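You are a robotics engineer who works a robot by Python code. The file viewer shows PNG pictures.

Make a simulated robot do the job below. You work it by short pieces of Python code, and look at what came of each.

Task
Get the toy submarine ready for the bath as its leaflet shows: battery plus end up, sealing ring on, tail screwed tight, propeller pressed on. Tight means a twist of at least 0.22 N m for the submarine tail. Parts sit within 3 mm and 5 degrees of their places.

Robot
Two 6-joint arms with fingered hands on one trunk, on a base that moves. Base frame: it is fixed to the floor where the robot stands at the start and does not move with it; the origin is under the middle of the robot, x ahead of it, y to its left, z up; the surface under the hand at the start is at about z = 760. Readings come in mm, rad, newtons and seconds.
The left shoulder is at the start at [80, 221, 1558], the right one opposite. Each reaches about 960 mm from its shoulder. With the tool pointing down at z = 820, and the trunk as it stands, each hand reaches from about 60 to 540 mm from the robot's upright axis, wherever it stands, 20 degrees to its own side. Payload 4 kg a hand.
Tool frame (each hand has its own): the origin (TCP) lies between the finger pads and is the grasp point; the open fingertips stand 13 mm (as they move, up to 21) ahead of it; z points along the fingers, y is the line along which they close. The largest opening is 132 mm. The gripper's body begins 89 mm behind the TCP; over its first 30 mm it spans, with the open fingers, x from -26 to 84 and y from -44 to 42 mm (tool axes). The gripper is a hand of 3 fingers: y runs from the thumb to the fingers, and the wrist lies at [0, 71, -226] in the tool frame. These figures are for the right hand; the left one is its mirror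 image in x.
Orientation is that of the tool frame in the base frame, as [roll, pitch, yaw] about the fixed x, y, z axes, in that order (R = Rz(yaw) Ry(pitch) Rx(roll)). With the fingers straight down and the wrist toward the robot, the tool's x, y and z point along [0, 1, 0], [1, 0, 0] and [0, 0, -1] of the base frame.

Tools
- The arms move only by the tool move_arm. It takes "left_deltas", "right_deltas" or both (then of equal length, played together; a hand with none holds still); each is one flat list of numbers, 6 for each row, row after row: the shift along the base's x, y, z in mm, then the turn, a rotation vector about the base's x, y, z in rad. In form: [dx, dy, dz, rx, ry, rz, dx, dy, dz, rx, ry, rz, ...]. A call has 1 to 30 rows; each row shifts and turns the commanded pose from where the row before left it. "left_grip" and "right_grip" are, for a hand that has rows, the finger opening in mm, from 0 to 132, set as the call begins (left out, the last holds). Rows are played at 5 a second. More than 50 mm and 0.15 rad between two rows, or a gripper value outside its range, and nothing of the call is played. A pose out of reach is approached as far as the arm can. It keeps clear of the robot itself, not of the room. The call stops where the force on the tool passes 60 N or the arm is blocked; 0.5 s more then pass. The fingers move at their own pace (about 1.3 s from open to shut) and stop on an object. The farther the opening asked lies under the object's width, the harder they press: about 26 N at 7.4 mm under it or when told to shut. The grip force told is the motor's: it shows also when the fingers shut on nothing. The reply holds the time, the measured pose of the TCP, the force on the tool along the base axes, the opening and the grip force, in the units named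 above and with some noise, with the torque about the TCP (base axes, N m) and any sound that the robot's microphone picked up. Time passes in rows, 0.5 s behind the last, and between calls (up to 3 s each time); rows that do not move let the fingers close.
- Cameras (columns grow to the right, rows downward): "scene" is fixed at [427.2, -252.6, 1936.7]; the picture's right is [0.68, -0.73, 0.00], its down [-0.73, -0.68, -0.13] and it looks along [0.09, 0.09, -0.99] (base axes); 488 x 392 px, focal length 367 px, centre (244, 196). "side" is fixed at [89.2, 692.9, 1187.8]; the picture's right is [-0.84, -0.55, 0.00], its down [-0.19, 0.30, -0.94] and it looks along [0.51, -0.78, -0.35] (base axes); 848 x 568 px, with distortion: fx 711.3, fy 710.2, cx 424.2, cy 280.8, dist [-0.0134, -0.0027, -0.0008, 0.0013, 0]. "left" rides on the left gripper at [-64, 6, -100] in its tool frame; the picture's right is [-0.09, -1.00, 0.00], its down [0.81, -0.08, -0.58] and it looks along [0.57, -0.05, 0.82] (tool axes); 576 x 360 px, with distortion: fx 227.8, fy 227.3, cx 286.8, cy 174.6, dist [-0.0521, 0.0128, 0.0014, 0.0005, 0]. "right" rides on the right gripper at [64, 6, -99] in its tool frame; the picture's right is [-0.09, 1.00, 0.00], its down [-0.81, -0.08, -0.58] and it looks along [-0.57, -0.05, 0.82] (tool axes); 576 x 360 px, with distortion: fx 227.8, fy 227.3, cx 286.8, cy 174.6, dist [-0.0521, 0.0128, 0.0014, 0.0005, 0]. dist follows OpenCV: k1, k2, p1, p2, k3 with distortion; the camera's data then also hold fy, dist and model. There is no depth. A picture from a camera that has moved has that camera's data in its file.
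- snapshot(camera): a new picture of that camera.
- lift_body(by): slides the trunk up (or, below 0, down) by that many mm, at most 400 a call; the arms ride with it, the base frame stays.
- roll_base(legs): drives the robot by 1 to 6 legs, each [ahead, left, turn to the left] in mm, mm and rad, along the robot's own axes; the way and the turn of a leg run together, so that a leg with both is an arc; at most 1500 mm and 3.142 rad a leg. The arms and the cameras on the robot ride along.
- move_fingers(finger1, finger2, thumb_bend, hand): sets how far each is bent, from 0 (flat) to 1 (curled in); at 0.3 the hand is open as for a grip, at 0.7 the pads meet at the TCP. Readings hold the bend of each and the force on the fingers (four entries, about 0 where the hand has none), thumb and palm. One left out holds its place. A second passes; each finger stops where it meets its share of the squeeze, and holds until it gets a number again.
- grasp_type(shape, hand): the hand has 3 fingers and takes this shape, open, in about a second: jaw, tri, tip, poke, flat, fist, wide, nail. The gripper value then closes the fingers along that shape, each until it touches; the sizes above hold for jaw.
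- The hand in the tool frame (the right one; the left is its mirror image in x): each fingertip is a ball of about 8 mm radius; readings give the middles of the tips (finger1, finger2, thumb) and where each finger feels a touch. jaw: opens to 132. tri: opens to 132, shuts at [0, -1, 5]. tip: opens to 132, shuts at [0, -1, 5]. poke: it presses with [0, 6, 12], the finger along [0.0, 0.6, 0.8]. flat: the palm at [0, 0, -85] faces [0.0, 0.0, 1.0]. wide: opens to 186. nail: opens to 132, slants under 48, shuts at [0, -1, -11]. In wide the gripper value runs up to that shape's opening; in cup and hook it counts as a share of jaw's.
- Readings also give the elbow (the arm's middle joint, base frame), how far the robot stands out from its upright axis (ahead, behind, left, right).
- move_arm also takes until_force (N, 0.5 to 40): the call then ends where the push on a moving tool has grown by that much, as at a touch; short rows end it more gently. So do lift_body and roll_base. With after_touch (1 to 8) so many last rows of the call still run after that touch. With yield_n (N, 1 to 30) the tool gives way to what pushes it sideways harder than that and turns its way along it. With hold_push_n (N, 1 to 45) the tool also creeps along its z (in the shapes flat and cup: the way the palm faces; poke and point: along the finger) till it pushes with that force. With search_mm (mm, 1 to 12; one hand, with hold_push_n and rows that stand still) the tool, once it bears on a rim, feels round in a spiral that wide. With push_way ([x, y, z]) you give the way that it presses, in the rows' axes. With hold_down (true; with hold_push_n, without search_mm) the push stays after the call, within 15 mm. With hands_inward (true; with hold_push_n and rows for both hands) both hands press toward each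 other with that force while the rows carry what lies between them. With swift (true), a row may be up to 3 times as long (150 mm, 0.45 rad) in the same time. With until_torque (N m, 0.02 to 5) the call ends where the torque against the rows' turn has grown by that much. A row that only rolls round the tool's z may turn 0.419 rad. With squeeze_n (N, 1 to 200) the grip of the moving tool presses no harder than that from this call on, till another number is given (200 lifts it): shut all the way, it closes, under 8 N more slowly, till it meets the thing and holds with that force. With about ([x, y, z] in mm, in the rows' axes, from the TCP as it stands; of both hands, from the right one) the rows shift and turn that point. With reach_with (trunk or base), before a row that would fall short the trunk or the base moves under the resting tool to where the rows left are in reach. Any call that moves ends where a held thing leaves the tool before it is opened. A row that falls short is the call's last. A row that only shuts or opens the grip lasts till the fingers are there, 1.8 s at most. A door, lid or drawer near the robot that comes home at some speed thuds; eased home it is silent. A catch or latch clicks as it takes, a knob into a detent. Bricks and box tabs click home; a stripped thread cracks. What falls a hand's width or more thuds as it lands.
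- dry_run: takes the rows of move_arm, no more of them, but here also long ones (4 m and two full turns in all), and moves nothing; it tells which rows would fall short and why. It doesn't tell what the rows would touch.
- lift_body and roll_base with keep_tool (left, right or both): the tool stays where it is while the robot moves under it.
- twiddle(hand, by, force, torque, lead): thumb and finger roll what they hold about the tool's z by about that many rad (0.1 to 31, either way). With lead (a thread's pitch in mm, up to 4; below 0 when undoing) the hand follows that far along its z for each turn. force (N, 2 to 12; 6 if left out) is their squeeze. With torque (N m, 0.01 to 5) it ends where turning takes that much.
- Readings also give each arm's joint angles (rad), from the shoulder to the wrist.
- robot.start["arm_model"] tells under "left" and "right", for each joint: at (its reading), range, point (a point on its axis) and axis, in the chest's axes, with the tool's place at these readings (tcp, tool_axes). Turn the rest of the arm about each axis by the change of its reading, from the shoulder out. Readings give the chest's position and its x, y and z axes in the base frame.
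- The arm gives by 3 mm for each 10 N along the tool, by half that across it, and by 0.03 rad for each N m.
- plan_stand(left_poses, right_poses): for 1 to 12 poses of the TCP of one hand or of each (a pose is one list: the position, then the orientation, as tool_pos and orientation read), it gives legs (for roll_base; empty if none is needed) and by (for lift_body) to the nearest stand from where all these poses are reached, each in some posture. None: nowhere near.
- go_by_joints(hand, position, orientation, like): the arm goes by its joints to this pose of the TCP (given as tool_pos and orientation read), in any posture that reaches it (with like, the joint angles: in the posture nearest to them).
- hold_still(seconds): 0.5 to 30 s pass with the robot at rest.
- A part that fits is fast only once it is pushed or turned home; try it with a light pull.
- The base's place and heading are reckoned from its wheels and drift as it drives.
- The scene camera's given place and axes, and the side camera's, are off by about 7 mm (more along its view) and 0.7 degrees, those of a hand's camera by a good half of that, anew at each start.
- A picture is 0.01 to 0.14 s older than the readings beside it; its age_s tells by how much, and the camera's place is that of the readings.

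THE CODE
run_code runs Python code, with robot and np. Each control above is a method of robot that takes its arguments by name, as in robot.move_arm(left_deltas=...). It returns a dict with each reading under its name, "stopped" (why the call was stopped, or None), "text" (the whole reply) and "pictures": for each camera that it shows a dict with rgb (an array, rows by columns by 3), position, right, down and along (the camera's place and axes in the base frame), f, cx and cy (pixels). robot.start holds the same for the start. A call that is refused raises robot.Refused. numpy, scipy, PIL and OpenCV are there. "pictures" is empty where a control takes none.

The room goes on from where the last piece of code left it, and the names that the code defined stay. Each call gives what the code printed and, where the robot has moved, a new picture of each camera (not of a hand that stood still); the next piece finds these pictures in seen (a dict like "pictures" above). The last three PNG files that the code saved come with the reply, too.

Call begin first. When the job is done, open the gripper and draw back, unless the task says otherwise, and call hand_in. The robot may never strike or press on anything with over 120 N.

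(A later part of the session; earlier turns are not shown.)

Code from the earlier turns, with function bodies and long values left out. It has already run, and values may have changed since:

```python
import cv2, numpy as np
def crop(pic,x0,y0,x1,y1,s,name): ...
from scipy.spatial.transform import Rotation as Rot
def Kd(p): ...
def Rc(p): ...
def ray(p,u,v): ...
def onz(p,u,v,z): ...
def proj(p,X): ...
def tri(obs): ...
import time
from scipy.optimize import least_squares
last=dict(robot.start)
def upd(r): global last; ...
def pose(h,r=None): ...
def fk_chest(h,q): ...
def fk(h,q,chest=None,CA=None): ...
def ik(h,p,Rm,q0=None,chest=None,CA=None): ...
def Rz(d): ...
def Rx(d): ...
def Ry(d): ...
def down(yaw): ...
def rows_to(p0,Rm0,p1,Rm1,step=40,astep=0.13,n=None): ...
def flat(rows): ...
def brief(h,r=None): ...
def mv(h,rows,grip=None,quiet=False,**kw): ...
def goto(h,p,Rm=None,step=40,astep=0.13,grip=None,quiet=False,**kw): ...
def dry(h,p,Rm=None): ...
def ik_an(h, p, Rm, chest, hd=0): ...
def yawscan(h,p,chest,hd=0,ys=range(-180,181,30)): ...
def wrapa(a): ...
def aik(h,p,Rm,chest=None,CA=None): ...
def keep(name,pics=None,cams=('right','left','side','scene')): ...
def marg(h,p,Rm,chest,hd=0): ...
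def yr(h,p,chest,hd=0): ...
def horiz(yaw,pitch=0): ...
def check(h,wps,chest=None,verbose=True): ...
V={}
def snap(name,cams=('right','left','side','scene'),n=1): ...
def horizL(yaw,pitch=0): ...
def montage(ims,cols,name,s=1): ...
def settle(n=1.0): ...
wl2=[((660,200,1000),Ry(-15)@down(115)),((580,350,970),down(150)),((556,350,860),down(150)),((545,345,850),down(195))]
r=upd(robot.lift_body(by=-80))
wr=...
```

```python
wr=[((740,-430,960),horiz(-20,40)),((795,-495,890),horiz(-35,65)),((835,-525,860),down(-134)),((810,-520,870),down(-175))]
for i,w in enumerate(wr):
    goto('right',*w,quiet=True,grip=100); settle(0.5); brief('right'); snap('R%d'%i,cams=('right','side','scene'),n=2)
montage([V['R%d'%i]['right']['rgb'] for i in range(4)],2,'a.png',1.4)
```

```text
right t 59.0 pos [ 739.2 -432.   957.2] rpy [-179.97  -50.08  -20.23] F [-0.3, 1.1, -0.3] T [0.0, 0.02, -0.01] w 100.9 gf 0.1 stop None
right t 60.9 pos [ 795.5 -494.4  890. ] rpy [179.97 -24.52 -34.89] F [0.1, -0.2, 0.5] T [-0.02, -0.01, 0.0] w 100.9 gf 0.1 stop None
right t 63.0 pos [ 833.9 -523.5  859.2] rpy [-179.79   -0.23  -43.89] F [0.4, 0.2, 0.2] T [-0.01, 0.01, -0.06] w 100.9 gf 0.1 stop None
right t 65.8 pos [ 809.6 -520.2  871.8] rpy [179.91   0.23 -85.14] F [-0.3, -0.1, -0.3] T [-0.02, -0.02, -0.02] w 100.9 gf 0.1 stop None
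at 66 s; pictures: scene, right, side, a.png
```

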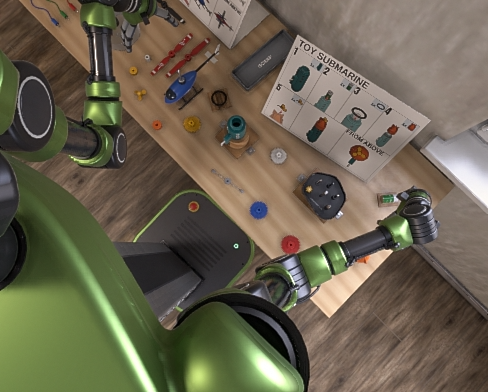

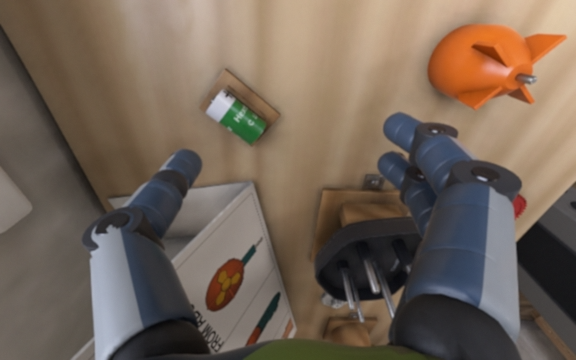

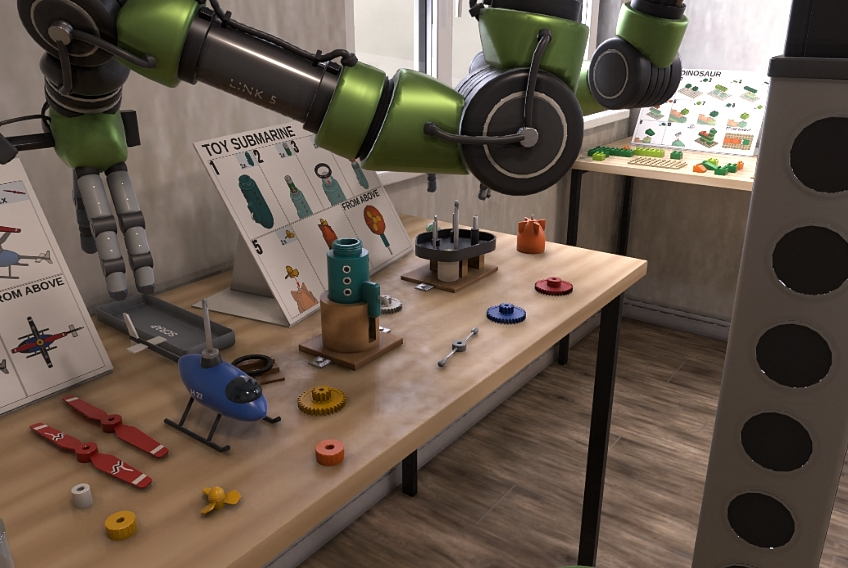

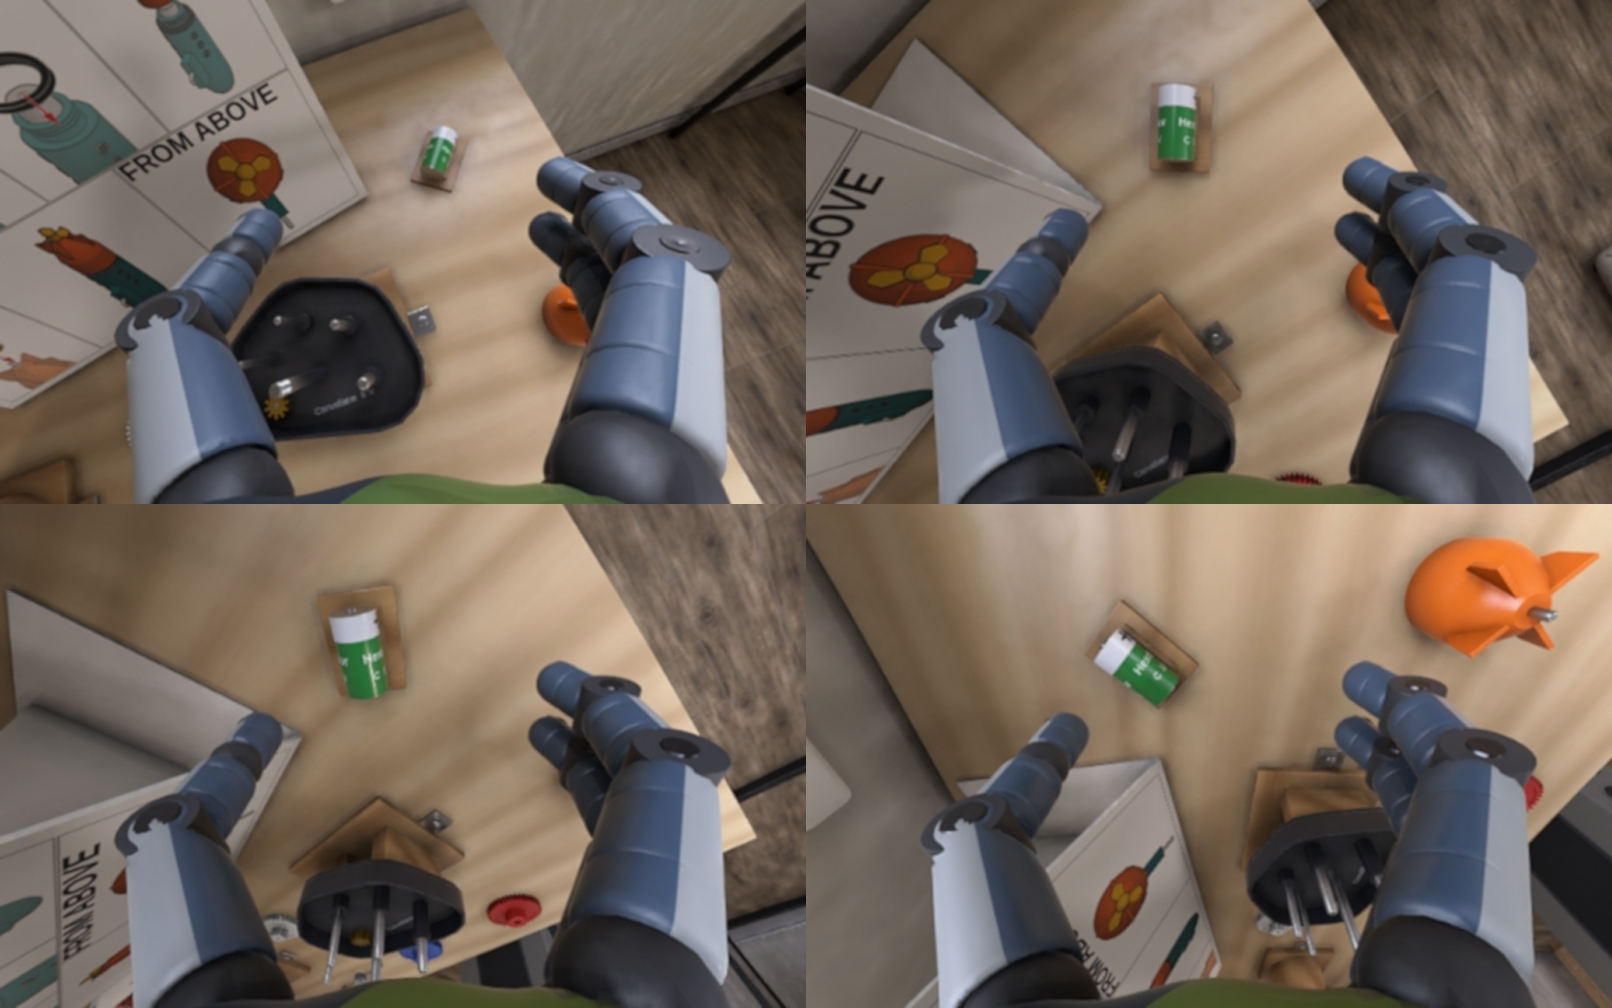

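```python
wr=[((700,-545,890),down(-170)),((655,-543,880),down(-125)),((665,-545,890),horiz(-45,50)),((660,-530,870),horiz(-45,20)),
    ((660,-450,990),horiz(-10,45)),((650,-250,990),horiz(10,55)),((660,-60,980),horiz(30,45)),((670,-10,965),down(-90)),((660,-20,965),horiz(45,15))]
check('right',wr)
```

```text
wp [ 700. -545.  890.] margin 0.52 jump 0.05 q [ 0.64 -0.02  1.73  0.52 -1.24  2.27]
  wp [ 655. -543.  880.] margin 0.26 jump 0.06 q [ 0.76  0.03  1.65  0.7  -1.75  1.53]
  wp [ 665. -545.  890.] margin 0.30 jump 0.07 q [ 0.72 -0.36  1.88  0.83 -0.98  1.09]
  wp [ 660. -530.  870.] margin 0.69 jump 0.17 q [ 0.64 -0.45  1.59  1.76 -0.58 -0.17]
  wp [ 660. -450.  990.] margin 0.39 jump 0.15 q [ 0.78 -0.41  2.17  0.99 -1.6   0.78]
  wp [ 650. -250.  990.] margin 0.28 jump 0.06 q [ 0.05 -0.47  2.28  0.82 -1.45  1.17]
  wp [660. -60. 980.] margin 0.29 jump 0.06 q [-0.52 -0.32  2.08  0.79 -1.13  1.15]
  wp [670. -10. 965.] margin 0.49 jump 0.08 q [-0.63  0.13  1.77  0.55 -1.46  2.27]
  wp [660. -20. 965.] margin 0.57 jump 0.10 q [-0.44 -0.32  1.74  1.43 -1.05  0.11]
at 66 s; pictures: none, as the robot has not moved
```

```python
for i,w in enumerate(wr):
    goto('right',*w,quiet=True,grip=132); settle(0.5); brief('right'); snap('R%d'%(i+4),cams=('right','side','scene'),n=2)
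    if last['stopped']: break
montage([V['R%d'%i]['right']['rgb'] for i in range(4,8)],2,'a.png',1.4)
montage([V['R%d'%i]['right']['rgb'] for i in range(9,13)],2,'b.png',1.4)
```

```text
right t 67.5 pos [ 699.9 -546.4  888. ] rpy [179.74  -0.52 -80.16] F [0.0, -0.8, -0.1] T [0.05, 0.0, 0.0] w 130.8 gf 0.1 stop None
right t 69.9 pos [ 657.4 -541.2  881.7] rpy [-179.74    0.29  -35.07] F [0.8, 0.6, 0.9] T [0.02, 0.0, -0.01] w 130.8 gf 0.1 stop None
right t 72.2 pos [ 664.3 -544.9  890.9] rpy [-179.97  -40.05  -44.81] F [-0.6, 0.8, -0.3] T [-0.02, -0.02, 0.0] w 130.8 gf 0.0 stop None
right t 73.5 pos [ 661.9 -541.4  885.8] rpy [179.39 -46.24 -44.23] F [-0.2, -0.7, 0.9] T [-0.01, 0.0, -0.01] w 130.8 gf 0.2 stop None
right t 74.3 pos [ 662.1 -542.3  887.4] rpy [179.39 -46.24 -44.23] F [0.4, -0.3, 0.2] T [0.02, -0.03, 0.0] w 130.8 gf 0.0 stop None
right t 75.1 pos [ 662.1 -542.3  887.4] rpy [179.39 -46.24 -44.23] F [-0.3, 0.3, 1.1] T [-0.01, -0.03, 0.0] w 130.8 gf 0.0 stop None
right t 75.9 pos [ 662.1 -542.3  887.4] rpy [179.39 -46.24 -44.23] F [-0.1, 0.7, 0.3] T [-0.02, 0.0, -0.01] w 130.8 gf 0.1 stop None
right t 76.7 pos [ 662.1 -542.3  887.4] rpy [179.39 -46.24 -44.23] F [-0.4, -0.3, -0.6] T [0.01, 0.01, 0.0] w 130.8 gf 0.1 stop None
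right t 77.5 pos [ 662.1 -542.3  887.4] rpy [179.39 -46.24 -44.23] F [0.2, 0.5, -0.1] T [0.0, -0.05, 0.04] w 130.8 gf 0.1 stop None
at 78 s; pictures: scene, right, side, a.png, b.png
```

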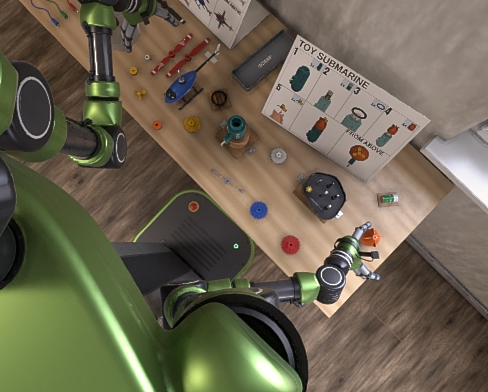

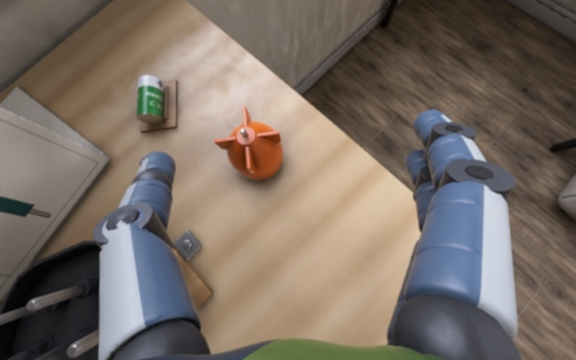

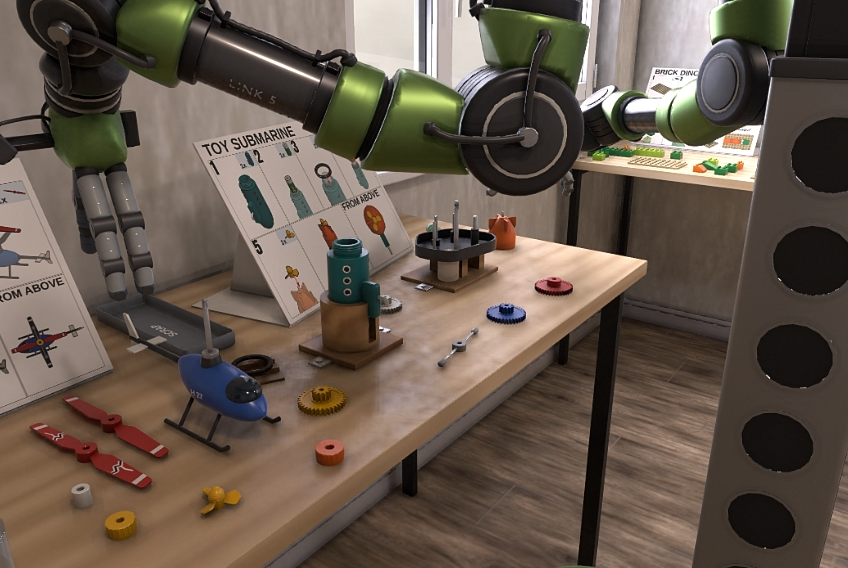

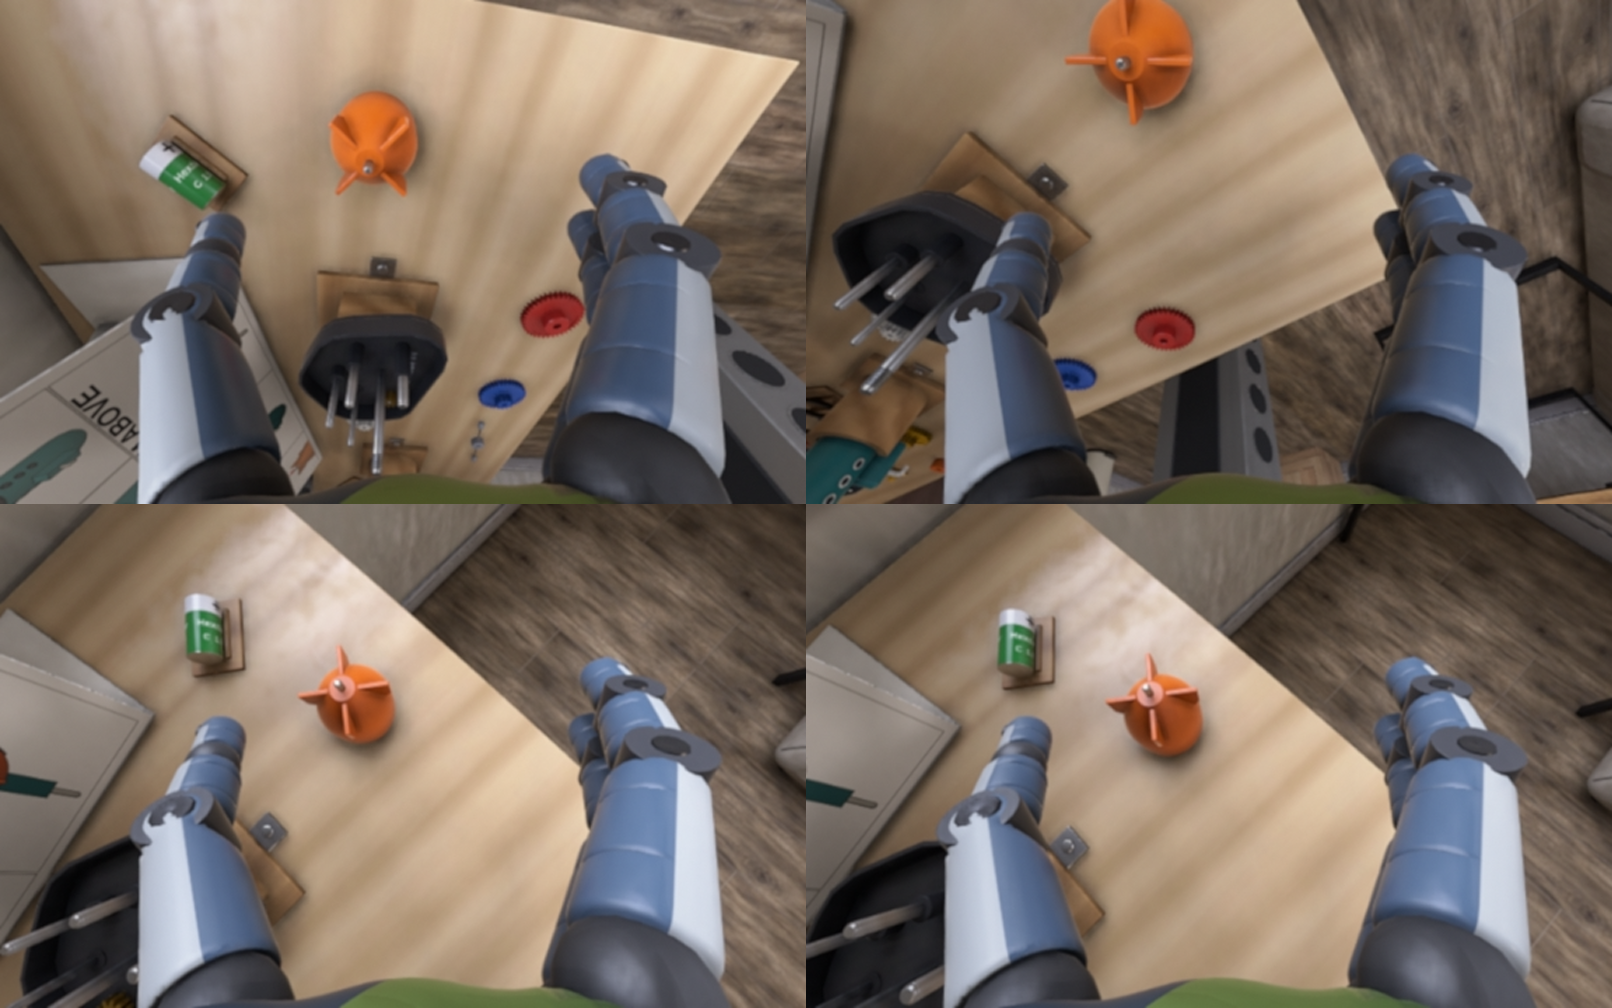

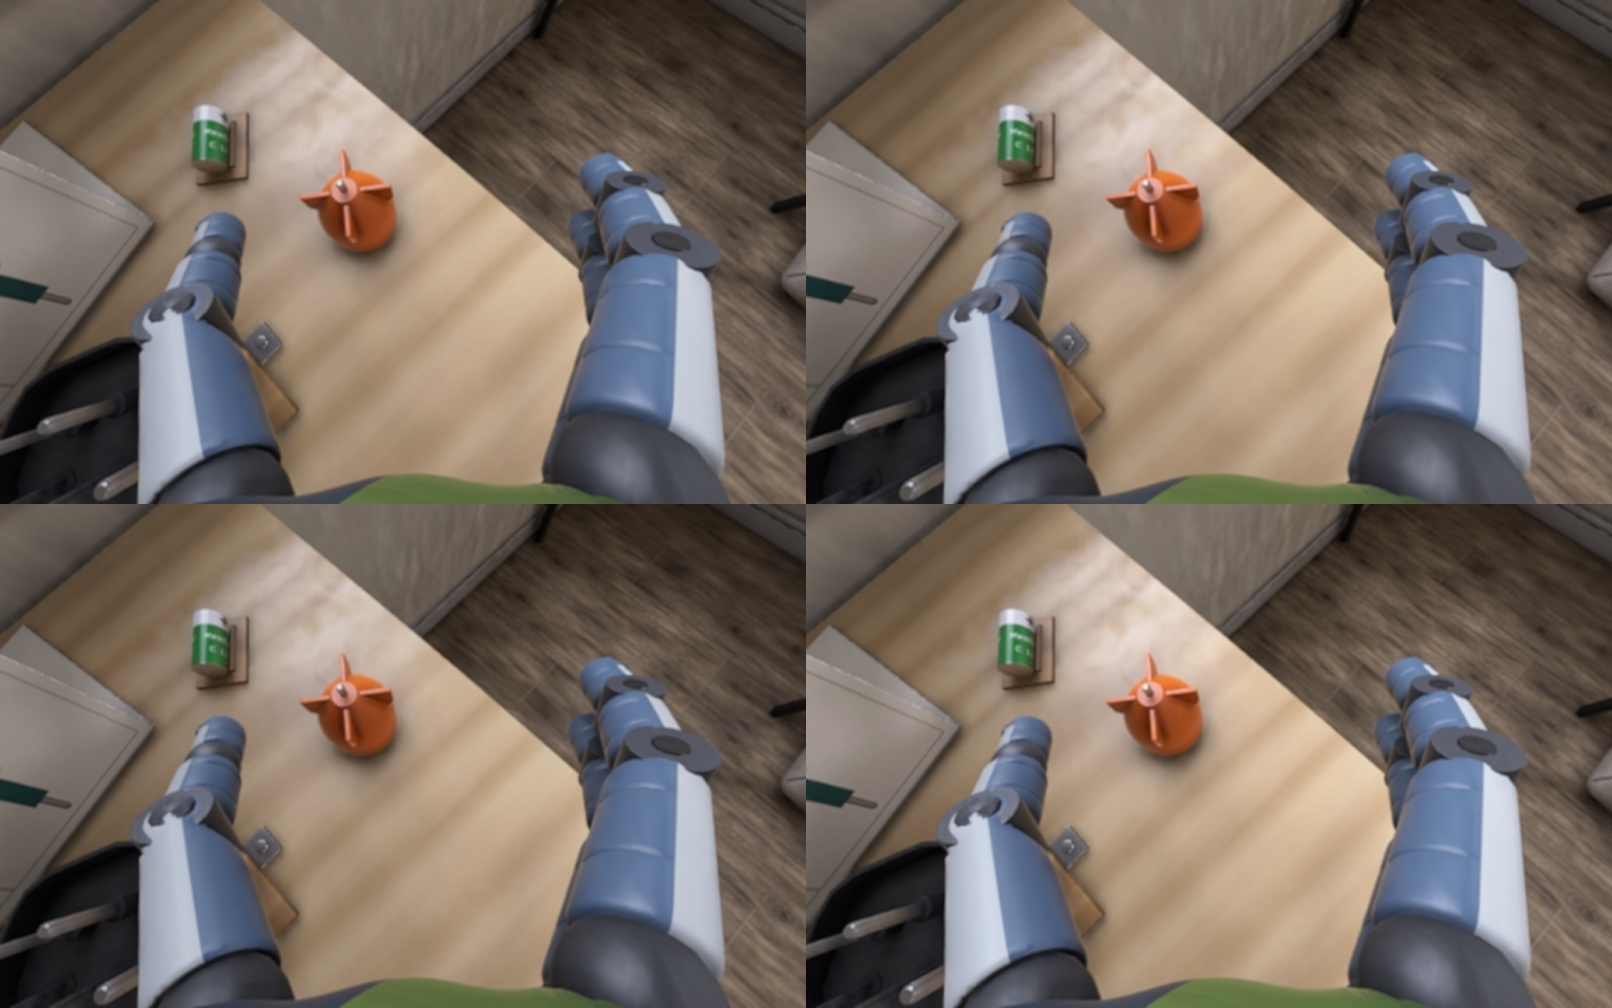

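```python
print(last['text'])
ims=[]
for k in ['R2','R3','R4','R5','R6','R7']:
    ims.append(V[k]['side']['rgb'][130:280,440:640])
montage(ims,3,'a.png',2.5)
ims=[]
for k in ['R2','R3','R4','R5','R6','R7']:
    ims.append(V[k]['scene']['rgb'][170:300,300:450])
montage(ims,3,'b.png',3)
p0,Rm0=pose('right')
print(robot.dry_run(right_deltas=flat(rows_to(p0,Rm0,*wr[4])))['text'])
```

```text
time: 77.5
left_tool_pos: [684.8, 329.8, 980.6]
left_orientation: [-3.138, -0.003, -1.922]
left_wrist_force: [0.1, -0.4, -0.5]
left_mean force: [0.52, -0.32, 0.1]
left_ft_torque: [-0.02, 0.02, 0.03]
left_width: 132.2
left_finger_force: 0.2
left_shape: jaw
left_bend: [0.3, 0.3, 0.3]
left_finger forces: [0.0, 0.0, 0.1, 0.0, 0.0, 0.1]
left_fingertips: [[-11.7, 74.1, 4.4], [11.6, 74.3, 5.2], [-0.5, -75.4, 3.9]]
left_joint angles: [0.71, 0.023, 0.0, 1.957, 0.6, -1.588, 2.213]
left_elbow: [367.2, 141.3, 1106.5]
right_tool_pos: [662.1, -542.3, 887.4]
right_orientation: [3.131, -0.807, -0.772]
right_wrist_force: [0.2, 0.5, -0.1]
right_mean force: [-0.03, -0.52, 0.09]
right_ft_torque: [0.0, -0.05, 0.04]
right_width: 130.8
right_finger_force: 0.1
right_shape: jaw
right_bend: [0.3, 0.3, 0.3]
right_finger forces: [0.1, 0.1, 0.0, 0.1, 0.1, 0.1]
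right_fingertips: [[13.1, 73.9, 5.0], [-11.9, 72.6, 5.0], [0.0, -74.8, 3.8]]
right_joint angles: [0.723, -0.414, 0.0, 1.864, 0.925, -0.86, 0.904]
right_elbow: [246.1, -255.2, 1121.9]
trunk travel left (down, up): [-731.0, 109.0]
robot x, y, heading: [249.9, -114.8, 0.002]
stands out: [517.0, 290.0, 531.0, 505.0]
chest position: [253.3, -111.3, 1480.0]
chest axes: [[1.0, 0.0004, -0.0011], [-0.0004, 1.0, -0.0004], [0.0011, 0.0004, 1.0]]
right hand would fall short: row 1, 2, 3, 4, 5 (row 1: the arm would meet the robot's body; short by 28.0 mm and 0.122 rad; the last pose is in reach with the trunk moved by -50.0 mm; with reach_with the robot looks for a place from which the rows are in reach)
right fingertips at the last pose, as now bent (base frame): [[659.0, -524.0, 995.0], [643.0, -521.0, 978.0], [677.0, -376.0, 988.0]]
at 78 s; pictures: scene, side, a.png, b.png
```

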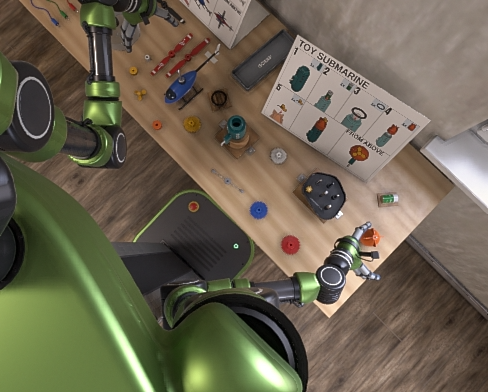

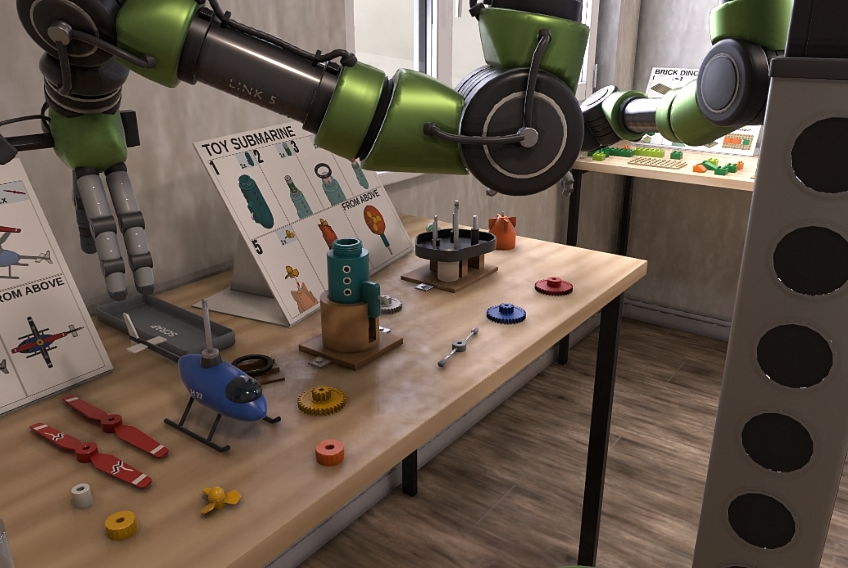

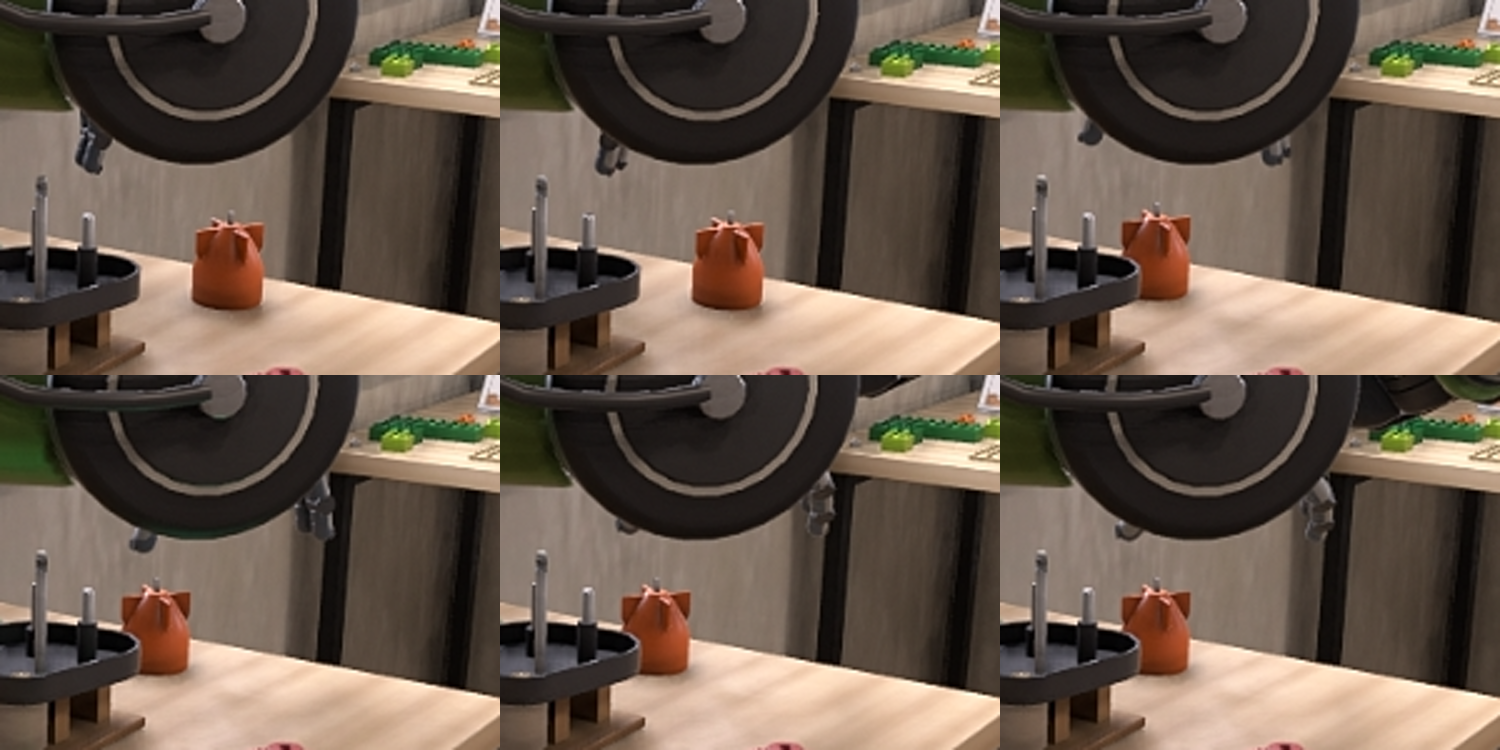

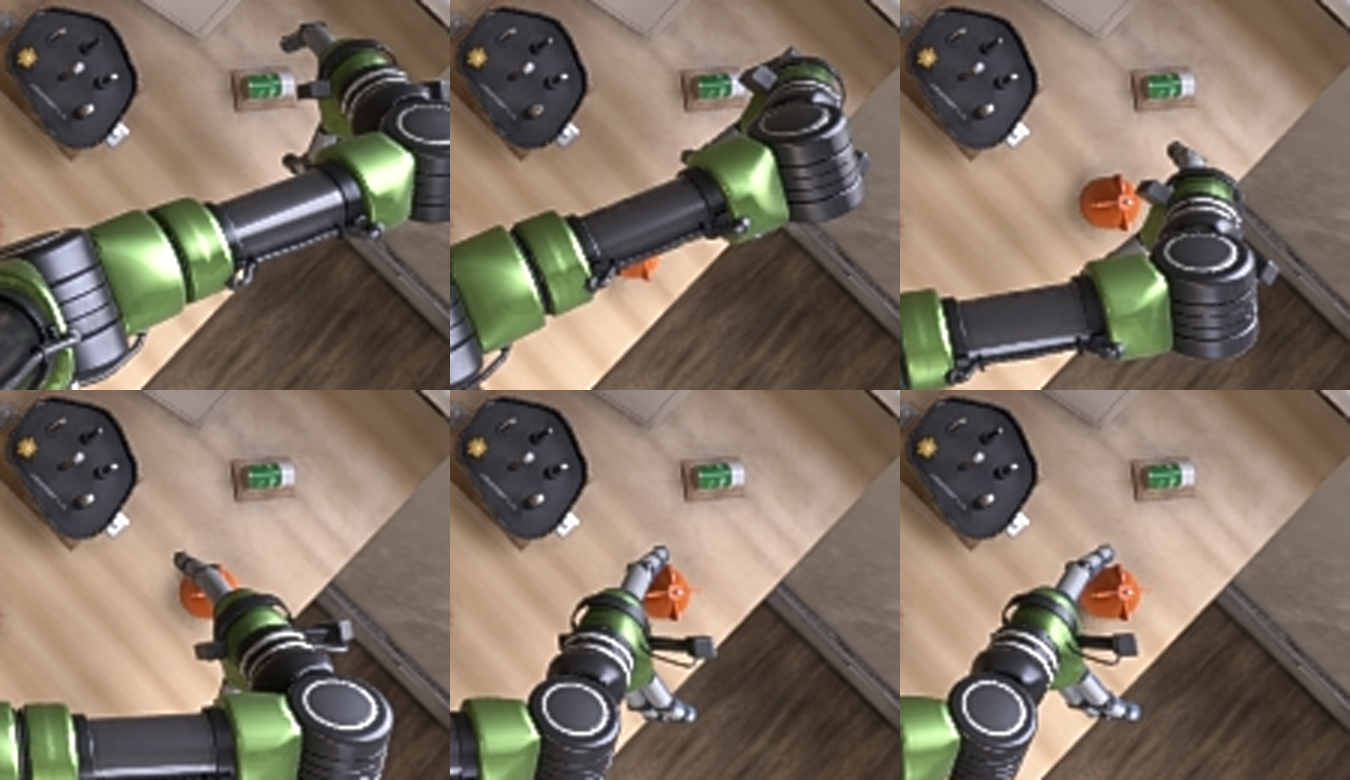

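```python
def mv(h,rows,grip=None,quiet=False,**kw):
    a={h+'_deltas':flat(rows)}
    if grip is not None: a[h+'_grip']=grip
    r=upd(robot.move_arm(**a,**kw))
    if not quiet: brief(h)
    std=('tool_pos','orientation','wrist_force','ft_torque','width','finger_force','shape','bend','finger forces','fingertips','joint angles','elbow','mean force')
    skip=tuple(x+'_'+s for x in('left','right') for s in std)+('time:','trunk travel','robot x','stands out','chest ','left joints allow','right joints allow')
    extra=[l for l in r['text'].split('\n') if not l.startswith(skip)]
    if extra: print('   >>',extra)
    r['short']=any('out of reach' in l for l in extra)
    return r
def dryp(h,wps):
    p0,Rm0=pose(h); rows=[]
    for p1,Rm1 in wps:
        rows+=rows_to(p0,Rm0,p1,Rm1,n=1); p0,Rm0=np.array(p1,float),Rm1
    t=robot.dry_run(**{h+'_deltas':flat(rows)})['text'].split('\n')[0]; print('dry:',t); return t.startswith('every')
wr=[((700,-530,930),horiz(-35,60)),((720,-450,990),horiz(-10,55)),((720,-250,1000),horiz(10,60)),((700,-50,980),horiz(30,45)),((670,-10,965),down(-90)),((670,-10,955),horiz(50,20))]
check('right',wr); dryp('right',wr)
```

```text
wp [ 700. -530.  930.] margin 0.63 jump 0.10 q [ 0.67 -0.2   1.94  0.75 -1.34  1.29]
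  wp [ 720. -450.  990.] margin 0.39 jump 0.03 q [ 0.58 -0.2   2.08  0.87 -1.62  1.11]
  wp [ 720. -250. 1000.] margin 0.39 jump 0.04 q [ 0.02 -0.21  2.15  0.78 -1.58  1.34]
  wp [700. -50. 980.] margin 0.42 jump 0.04 q [-0.48 -0.21  1.98  0.81 -1.17  1.14]
  wp [670. -10. 965.] margin 0.54 jump 0.08 q [-0.63  0.14  1.77  0.55 -1.46  2.27]
  wp [670. -10. 955.] margin 0.57 jump 0.09 q [-0.41 -0.24  1.7   1.33 -1.17  0.22]
dry: every row is in reach
at 78 s; pictures: scene, side
```

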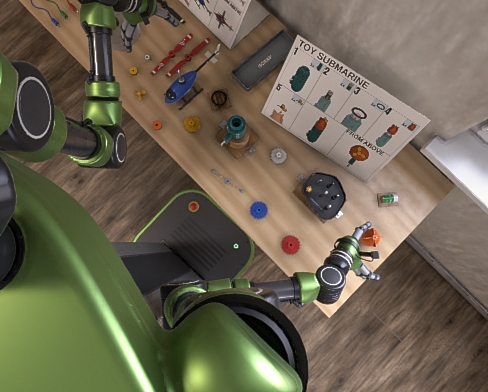

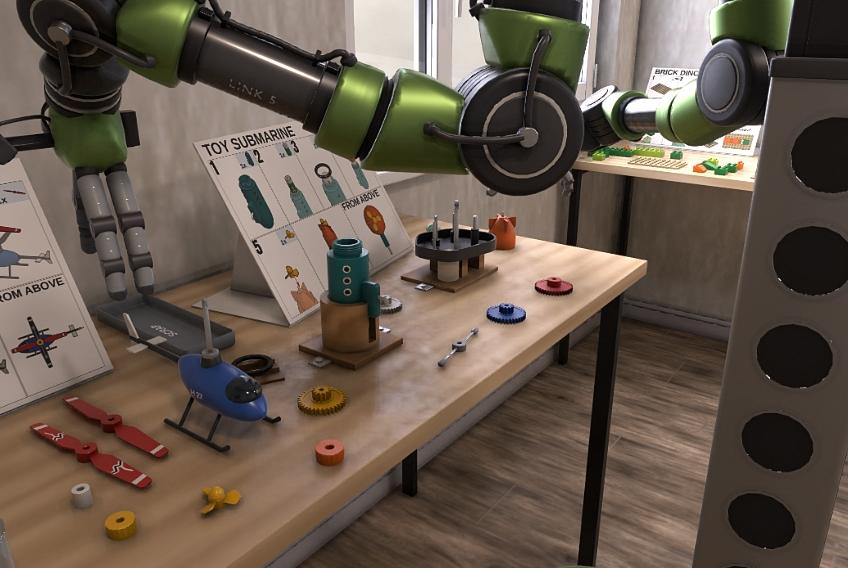

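```python
for k in range(8,13): V.pop('R%d'%k,None)
for i,w in enumerate(wr):
    r=goto('right',*w,quiet=True,grip=132)
    if r['stopped'] or r['short']: brief('right'); break
    settle(0.5); brief('right'); snap('R%d'%(i+8),cams=('right','side','scene','left'),n=2)
montage([V['R%d'%i]['right']['rgb'] for i in range(10,14)],2,'b.png',1.4)
```

```text
right t 79.2 pos [ 700.  -529.1  931.6] rpy [-179.85  -29.91  -35.7 ] F [-0.7, 0.1, -0.8] T [-0.01, -0.01, -0.07] w 130.8 gf 0.0 stop None
right t 81.2 pos [ 719.8 -450.8  988.8] rpy [-179.79  -35.12   -9.8 ] F [1.0, 0.0, 0.3] T [0.01, -0.01, -0.03] w 130.8 gf 0.0 stop None
right t 84.3 pos [ 719.9 -248.7 1000.8] rpy [179.79 -29.91  10.14] F [0.4, -0.7, 0.2] T [-0.01, 0.01, -0.02] w 130.8 gf 0.0 stop None
right t 86.6 pos [700.6 -50.7 980.9] rpy [-179.97  -45.21   29.97] F [-0.7, -0.3, 0.2] T [0.01, 0.03, -0.02] w 130.8 gf 0.0 stop None
right t 89.2 pos [670.4  -8.  963.3] rpy [179.74   0.06   0.  ] F [0.0, -0.7, 0.3] T [-0.01, 0.0, 0.02] w 130.8 gf 0.0 stop None
right t 92.7 pos [671.5 -12.1 955.2] rpy [-179.79  -69.9    49.85] F [-0.3, 0.6, -0.3] T [-0.02, 0.0, -0.01] w 130.8 gf 0.0 stop None
at 93 s; pictures: scene, right, side, b.png
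```

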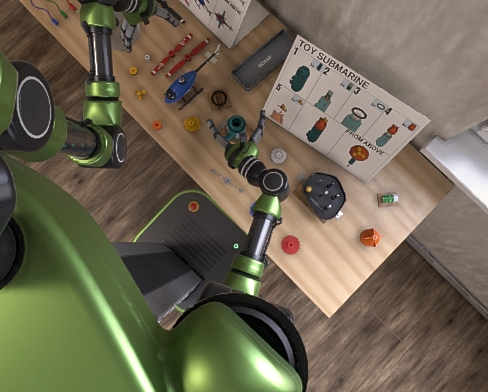

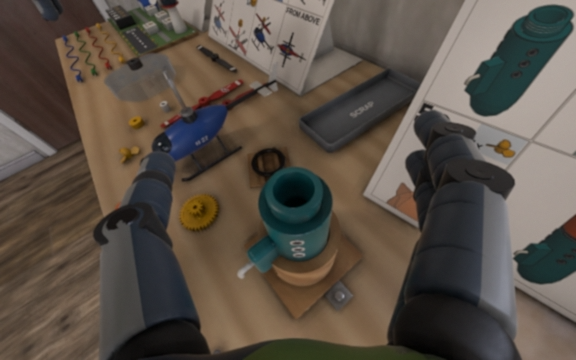

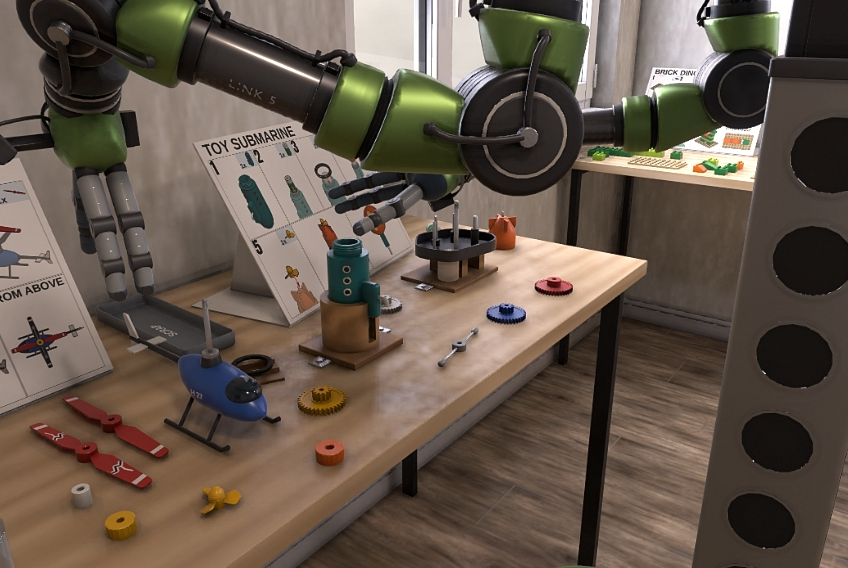

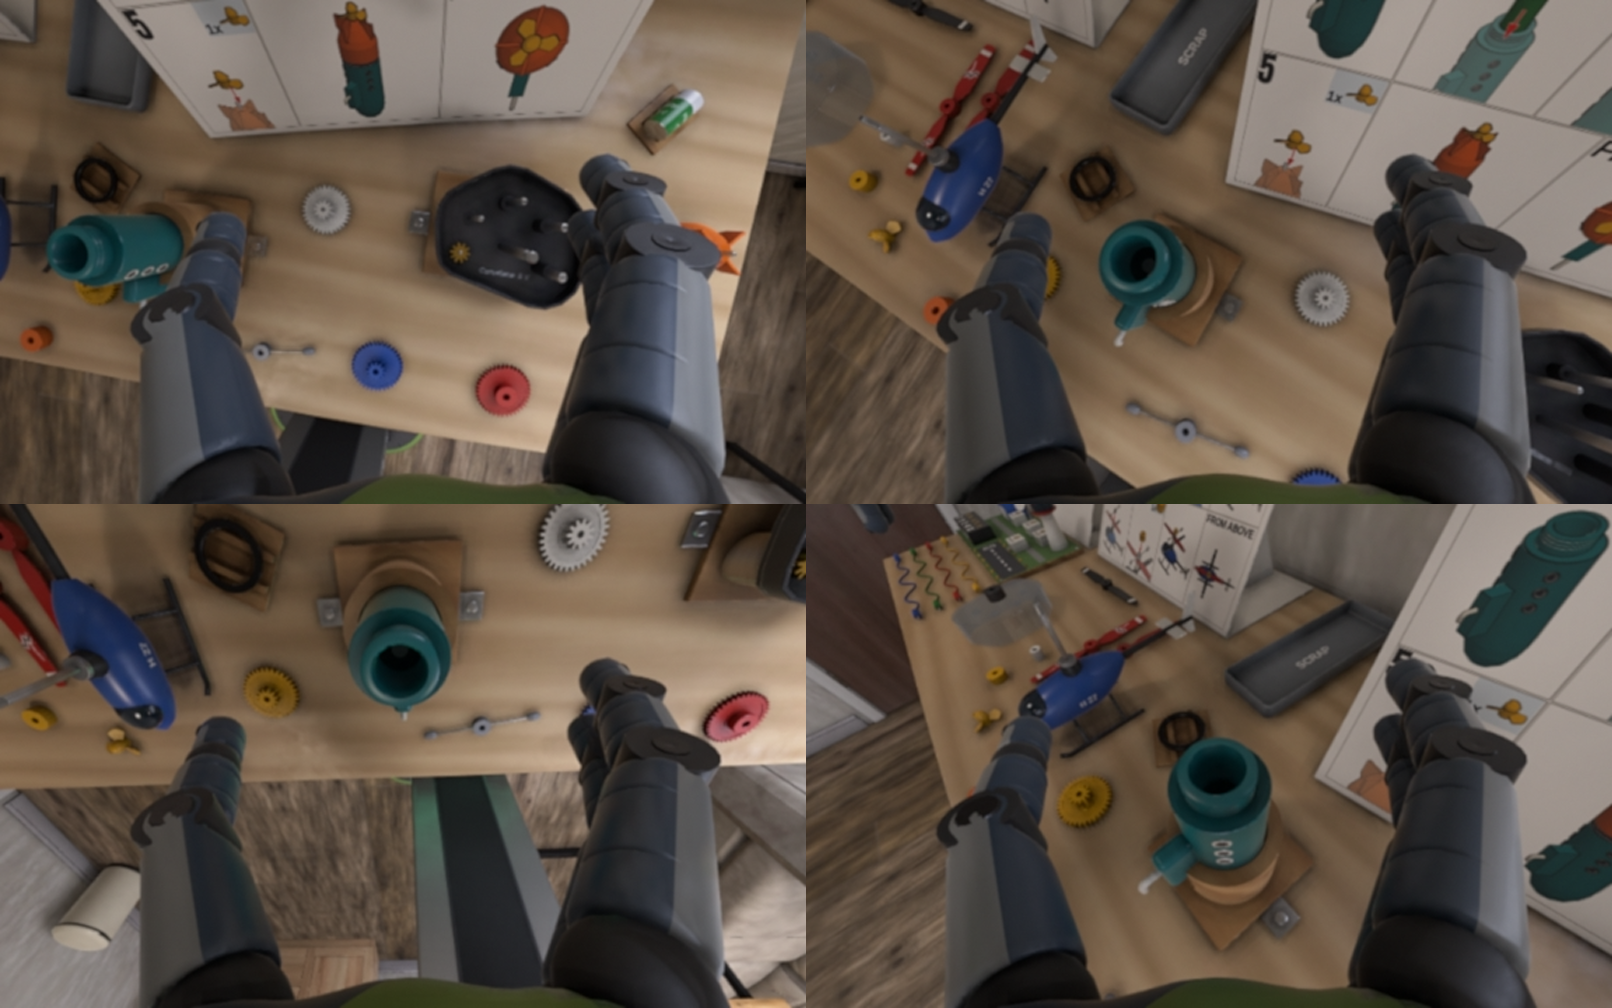

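```python
import pickle
views=[]
for k,d in V.items():
    if k.startswith('L'): views.append((k,'left',d['left']))
    elif k.startswith('R') or k.startswith('leaf'): views.append((k,'right',d['right']))
    elif k=='s0': views+= [(k,'left',d['left']),(k,'right',d['right'])]
views.append(('R9','left',V['R9']['left']))
views.append(('R12','side',V['R12']['side'])); views.append(('s0','side',V['s0']['side'])); views.append(('R12','scene',V['R12']['scene'])); views.append(('s0','scene',V['s0']['scene']))
CAL={c:np.zeros(6) for c in('left','right','side','scene')}
def cal(p,c,x=None):
    x=CAL[c] if x is None else x
    q=dict(p); R_=Rc(p); u,s,vt=np.linalg.svd(R_); R_=u@vt
    q['position']=np.array(p['position'],float)+R_@x[:3]
    R2=R_@Rot.from_rotvec(x[3:6]).as_matrix(); q['right'],q['down'],q['along']=R2.T
    return q
def patch(p,X,n,half,res):
    n=np.array(n,float); a=np.cross([0,1,0],n); a/=np.linalg.norm(a); b=np.cross(n,a)
    g=np.arange(-half,half+1e-6,res); A,B=np.meshgrid(g,g)
    pts=X+A.reshape(-1,1)*a+B.reshape(-1,1)*b
    uv=proj(p,pts).reshape(len(g),len(g),2).astype(np.float32)
    return cv2.remap(p['rgb'],uv[...,0],uv[...,1],cv2.INTER_CUBIC),a,b
r12,r10,r11=V['R12']['right'],V['R10']['right'],V['R11']['right']
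LM={}
LM['white']=tri([(r12,414,22),(r10,231,150),(r11,370,213)])
LM['fly']=tri([(r12,343.6,158),(r10,186,251),(r11,271,308)])
LM['red']=tri([(r12,533,155),(r10,360,282)])
LM['neck']=tri([(r12,285.7,121),(r11,236,184),(V['R13']['right'],292,188)])
LM['tabR']=tri([(r12,338,73),(r10,186,175),(V['R13']['right'],339,295)])
LM['yel']=tri([(V['L3']['left'],263,313),(V['L1']['left'],201,81),(V['L0']['left'],248.5,162)])
LM['org']=tri([(V['L7']['left'],226,213),(V['L1']['left'],116,84),(V['L0']['left'],203,195)])
LM['ybush']=tri([(V['L7']['left'],400,54),(V['L4']['left'],99,72)])
LM['wbush']=tri([(V['L7']['left'],471,94),(V['L4']['left'],114,20)])
LM['rot']=tri([(V['L7']['left'],481,163),(V['L0']['left'],68,55)])
LM['tabL']=tri([(V['L3']['left'],290,232),(V['L1']['left'],283,82),(V['L0']['left'],305,118)])
LM['blue']=tri([(r10,268.6,265),(V['R4']['right'],359,284)])
LM['gtabR']=tri([(V['R4']['right'],272,191),(V['R6']['right'],191.5,234),(V['R5']['right'],173,129)])
for k,v in LM.items(): print(k,v)
l1,l3=V['leaf1']['right'],V['leaf3']['right']
C=[tri([(l1,493.6,24),(l3,421,3)]),tri([(l1,142,97),(l3,18,92)]),tri([(l1,364,286),(l3,277,313)])]
print(C)
```

```text
white (array([ 723.8 , -152.47,  775.27]), [2.6, 1.0, 2.2])
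fly (array([550.66, -85.89, 766.25]), [0.3, 0.5, 0.7])
red (array([ 535.91, -373.42,  776.66]), [0.3, 0.3])
neck (array([678.86,  -9.17, 918.36]), [0.9, 3.4, 3.5])
tabR (array([675.01, -73.19, 758.17]), [3.9, 3.0, 4.9])
yel (array([603.1 , 135.99, 761.89]), [3.0, 4.0, 1.5])
org (array([526.24, 217.11, 771.49]), [2.9, 2.2, 3.4])
ybush (array([609.3 , 413.4 , 769.47]), [0.0, 0.0])
wbush (array([676.35, 410.08, 775.15]), [0.2, 0.2])
rot (array([745.21, 362.9 , 768.26]), [0.5, 0.5])
tabL (array([680.15,  53.38, 746.68]), [1.4, 2.9, 1.5])
blue (array([ 543.46, -225.77,  766.26]), [0.4, 0.4])
gtabR (array([ 709.63, -428.46,  762.09]), [0.9, 1.3, 2.1])
[(array([1001.95, -403.79, 1024.49]), [0.1, 0.1]), (array([933.83,   1.14, 986.23]), [1.1, 1.1]), (array([ 844.9 , -269.11,  756.84]), [0.5, 0.5])]
at 93 s; pictures: none, as the robot has not moved
```

```python
lms=[{'name':k,'X':v[0].copy(),'n':np.array([0,0,1.]),'half':(20 if k=='neck' else 10)} for k,v in LM.items()]
Pl=np.array([c[0] for c in C]); nl=np.cross(Pl[1]-Pl[0],Pl[2]-Pl[0]); nl/=np.linalg.norm(nl); nl*=np.sign(nl[2]); print(nl)
g=cv2.cvtColor(l1['rgb'],cv2.COLOR_RGB2GRAY); m=np.zeros_like(g); cv2.fillPoly(m,[np.array([[140,68],[485,32],[480,95],[395,110],[385,280],[215,292],[180,150],[145,140]])],255)
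for u,v in cv2.goodFeaturesToTrack(g,40,0.03,16,mask=m)[:,0]:
    o,r=ray(l1,u,v); lms.append({'name':'leaf','X':o+r*((Pl[0]-o)@nl)/(r@nl),'n':nl,'half':14})
def visible(p,c,L):
    d=np.array(p['position'])-L['X']; dist=np.linalg.norm(d)
    if (-d)@p['along']<0.45*dist: return 0
    uv=proj(p,L['X'])[0]; H,W=p['rgb'].shape[:2]; mg=L['half']*p['f']/dist+2
    if not(mg<uv[0]<W-mg and mg<uv[1]<H-mg): return 0
    cs=d@L['n']/dist
    if cs<0.3: return 0
    return cs*p['f']/dist
def matchall(search):
    obs=[]
    cv_=[cal(p,c) for k,c,p in views]
    for li,L in enumerate(lms):
        sc=[visible(p,views[i][1],L) for i,p in enumerate(cv_)]
        cand=[i for i in np.argsort(sc)[::-1] if sc[i]>0.2]
        res=0.5; best=[]
        big={i:patch(cv_[i],L['X'],L['n'],L['half']+search,res) for i in cand}
        ns=int(search/res)
        for ref in cand[:4]:
            T=cv2.GaussianBlur(big[ref][0],(0,0),1.0)[ns:-ns,ns:-ns]; o=[]
            if T.std((0,1)).max()<6: continue
            for i in cand:
                I,a,b=big[i]; cc=cv2.matchTemplate(I,T,cv2.TM_CCOEFF_NORMED)
                y,x=np.unravel_index(cc.argmax(),cc.shape)
                if cc[y,x]<0.8 or x in(0,2*ns) or y in(0,2*ns): continue
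                dx=.5*(cc[y,x-1]-cc[y,x+1])/(cc[y,x-1]-2*cc[y,x]+cc[y,x+1]); dy=.5*(cc[y-1,x]-cc[y+1,x])/(cc[y-1,x]-2*cc[y,x]+cc[y+1,x])
                o.append((li,i,proj(cv_[i],L['X']+a*(x+dx-ns)*res+b*(y+dy-ns)*res)[0]))
            if len(o)>len(best): best=o
        if len(best)>=3: obs+=best
    return obs
cams=['left','right','side','scene']
VX=np.zeros((len(views),6))
def BA(obs):
    global VX
    ids=sorted({o[0] for o in obs}); ix={l:k for k,l in enumerate(ids)}
    byv={}
    for l,i,uv in obs: byv.setdefault(i,[]).append((ix[l],uv))
    byv={i:(np.array([a for a,b in v]),np.array([b for a,b in v])) for i,v in byv.items()}
    nv=len(views)
    def f(x,split=False):
        X=x[24+6*nv:].reshape(-1,3); r=[]
        for i,(k,uv) in byv.items():
            c=views[i][1]; xc=x[6*cams.index(c):][:6]+x[24+6*i:][:6]
            r.append((proj(cal(views[i][2],c,xc*[1,1,1,.001,.001,.001]),X[k])-uv).ravel()/0.4)
        if split: return {views[i][0]+views[i][1][0]:(len(byv[i][0]),round(float(np.median(np.abs(rr))*.4),2)) for i,rr in zip(byv,r)}
        r.append((x[:24].reshape(4,6)/[[4,4,4,7,7,7]]*np.array([[1],[1],[.5],[.5]])).ravel())
        r.append((x[24:24+6*nv].reshape(-1,6)/[.4,.4,.4,1.5,1.5,1.5]).ravel())
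        return np.concatenate(r)
    x0=np.r_[np.concatenate([CAL[c]*[1,1,1,1e3,1e3,1e3] for c in cams]),np.zeros(6*nv),np.concatenate([lms[l]['X'] for l in ids])]
    s=least_squares(f,x0,loss='soft_l1',max_nfev=15)
    cov=np.linalg.inv(s.jac.T@s.jac); sd=np.sqrt(np.diag(cov))
    for j,c in enumerate(cams): CAL[c]=s.x[6*j:6*j+6]*[1,1,1,1e-3,1e-3,1e-3]; print(c,s.x[6*j:6*j+6],'+-',sd[6*j:6*j+6])
    for l in ids: lms[l]['X']=s.x[24+6*nv:].reshape(-1,3)[ix[l]]
    VX=s.x[24:24+6*nv].reshape(-1,6)
    print(f(s.x,True))
t=time.time()
obs=matchall(14); print(len(obs),time.time()-t); BA(obs); print(time.time()-t)
```

```text
[-0.88 -0.1   0.46]
225 32.4929986000061
left [-1.28 -0.34  5.21 -4.38  0.73 -3.18] +- [0.98 0.99 0.84 2.87 2.25 1.98]
right [ 0.65  0.79 -2.64  0.42 -2.9  -1.01] +- [0.87 0.91 0.61 2.64 1.64 1.66]
side [-3.59 -4.32 -1.45  6.31 -4.76  0.43] +- [7.66 7.26 7.28 5.8  6.55 9.41]
scene [3.98 0.07 0.24 0.46 4.17 4.2 ] +- [8.19 6.99 4.08 5.95 6.62 5.47]
{'R11r': (13, 0.15), 'R12r': (6, 0.19), 'L0l': (7, 0.14), 'L1l': (7, 0.22), 'L3l': (7, 0.22), 'L2l': (6, 0.12), 's0l': (5, 0.27), 'R10r': (4, 0.25), 'L4l': (7, 0.13), 's0r': (4, 0.73), 'R9r': (10, 0.15), 's0s': (4, 0.18), 'R13r': (4, 0.63), 'L7l': (3, 0.08), 'L6l': (1, 0.12), 'L5l': (2, 0.24), 'R9l': (2, 0.24), 'R12s': (2, 0.11), 'R7r': (1, 0.12), 'R0r': (8, 0.08), 'R1r': (1, 0.28), 'R6r': (1, 0.05), 'R5r': (1, 0.5), 'R8r': (2, 0.72), 'R4r': (1, 0.71), 'leaf2r': (36, 0.06), 'leaf1r': (39, 0.05), 'leaf3r': (35, 0.07)}
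63.37478160858154
at 93 s; pictures: none, as the robot has not moved
```

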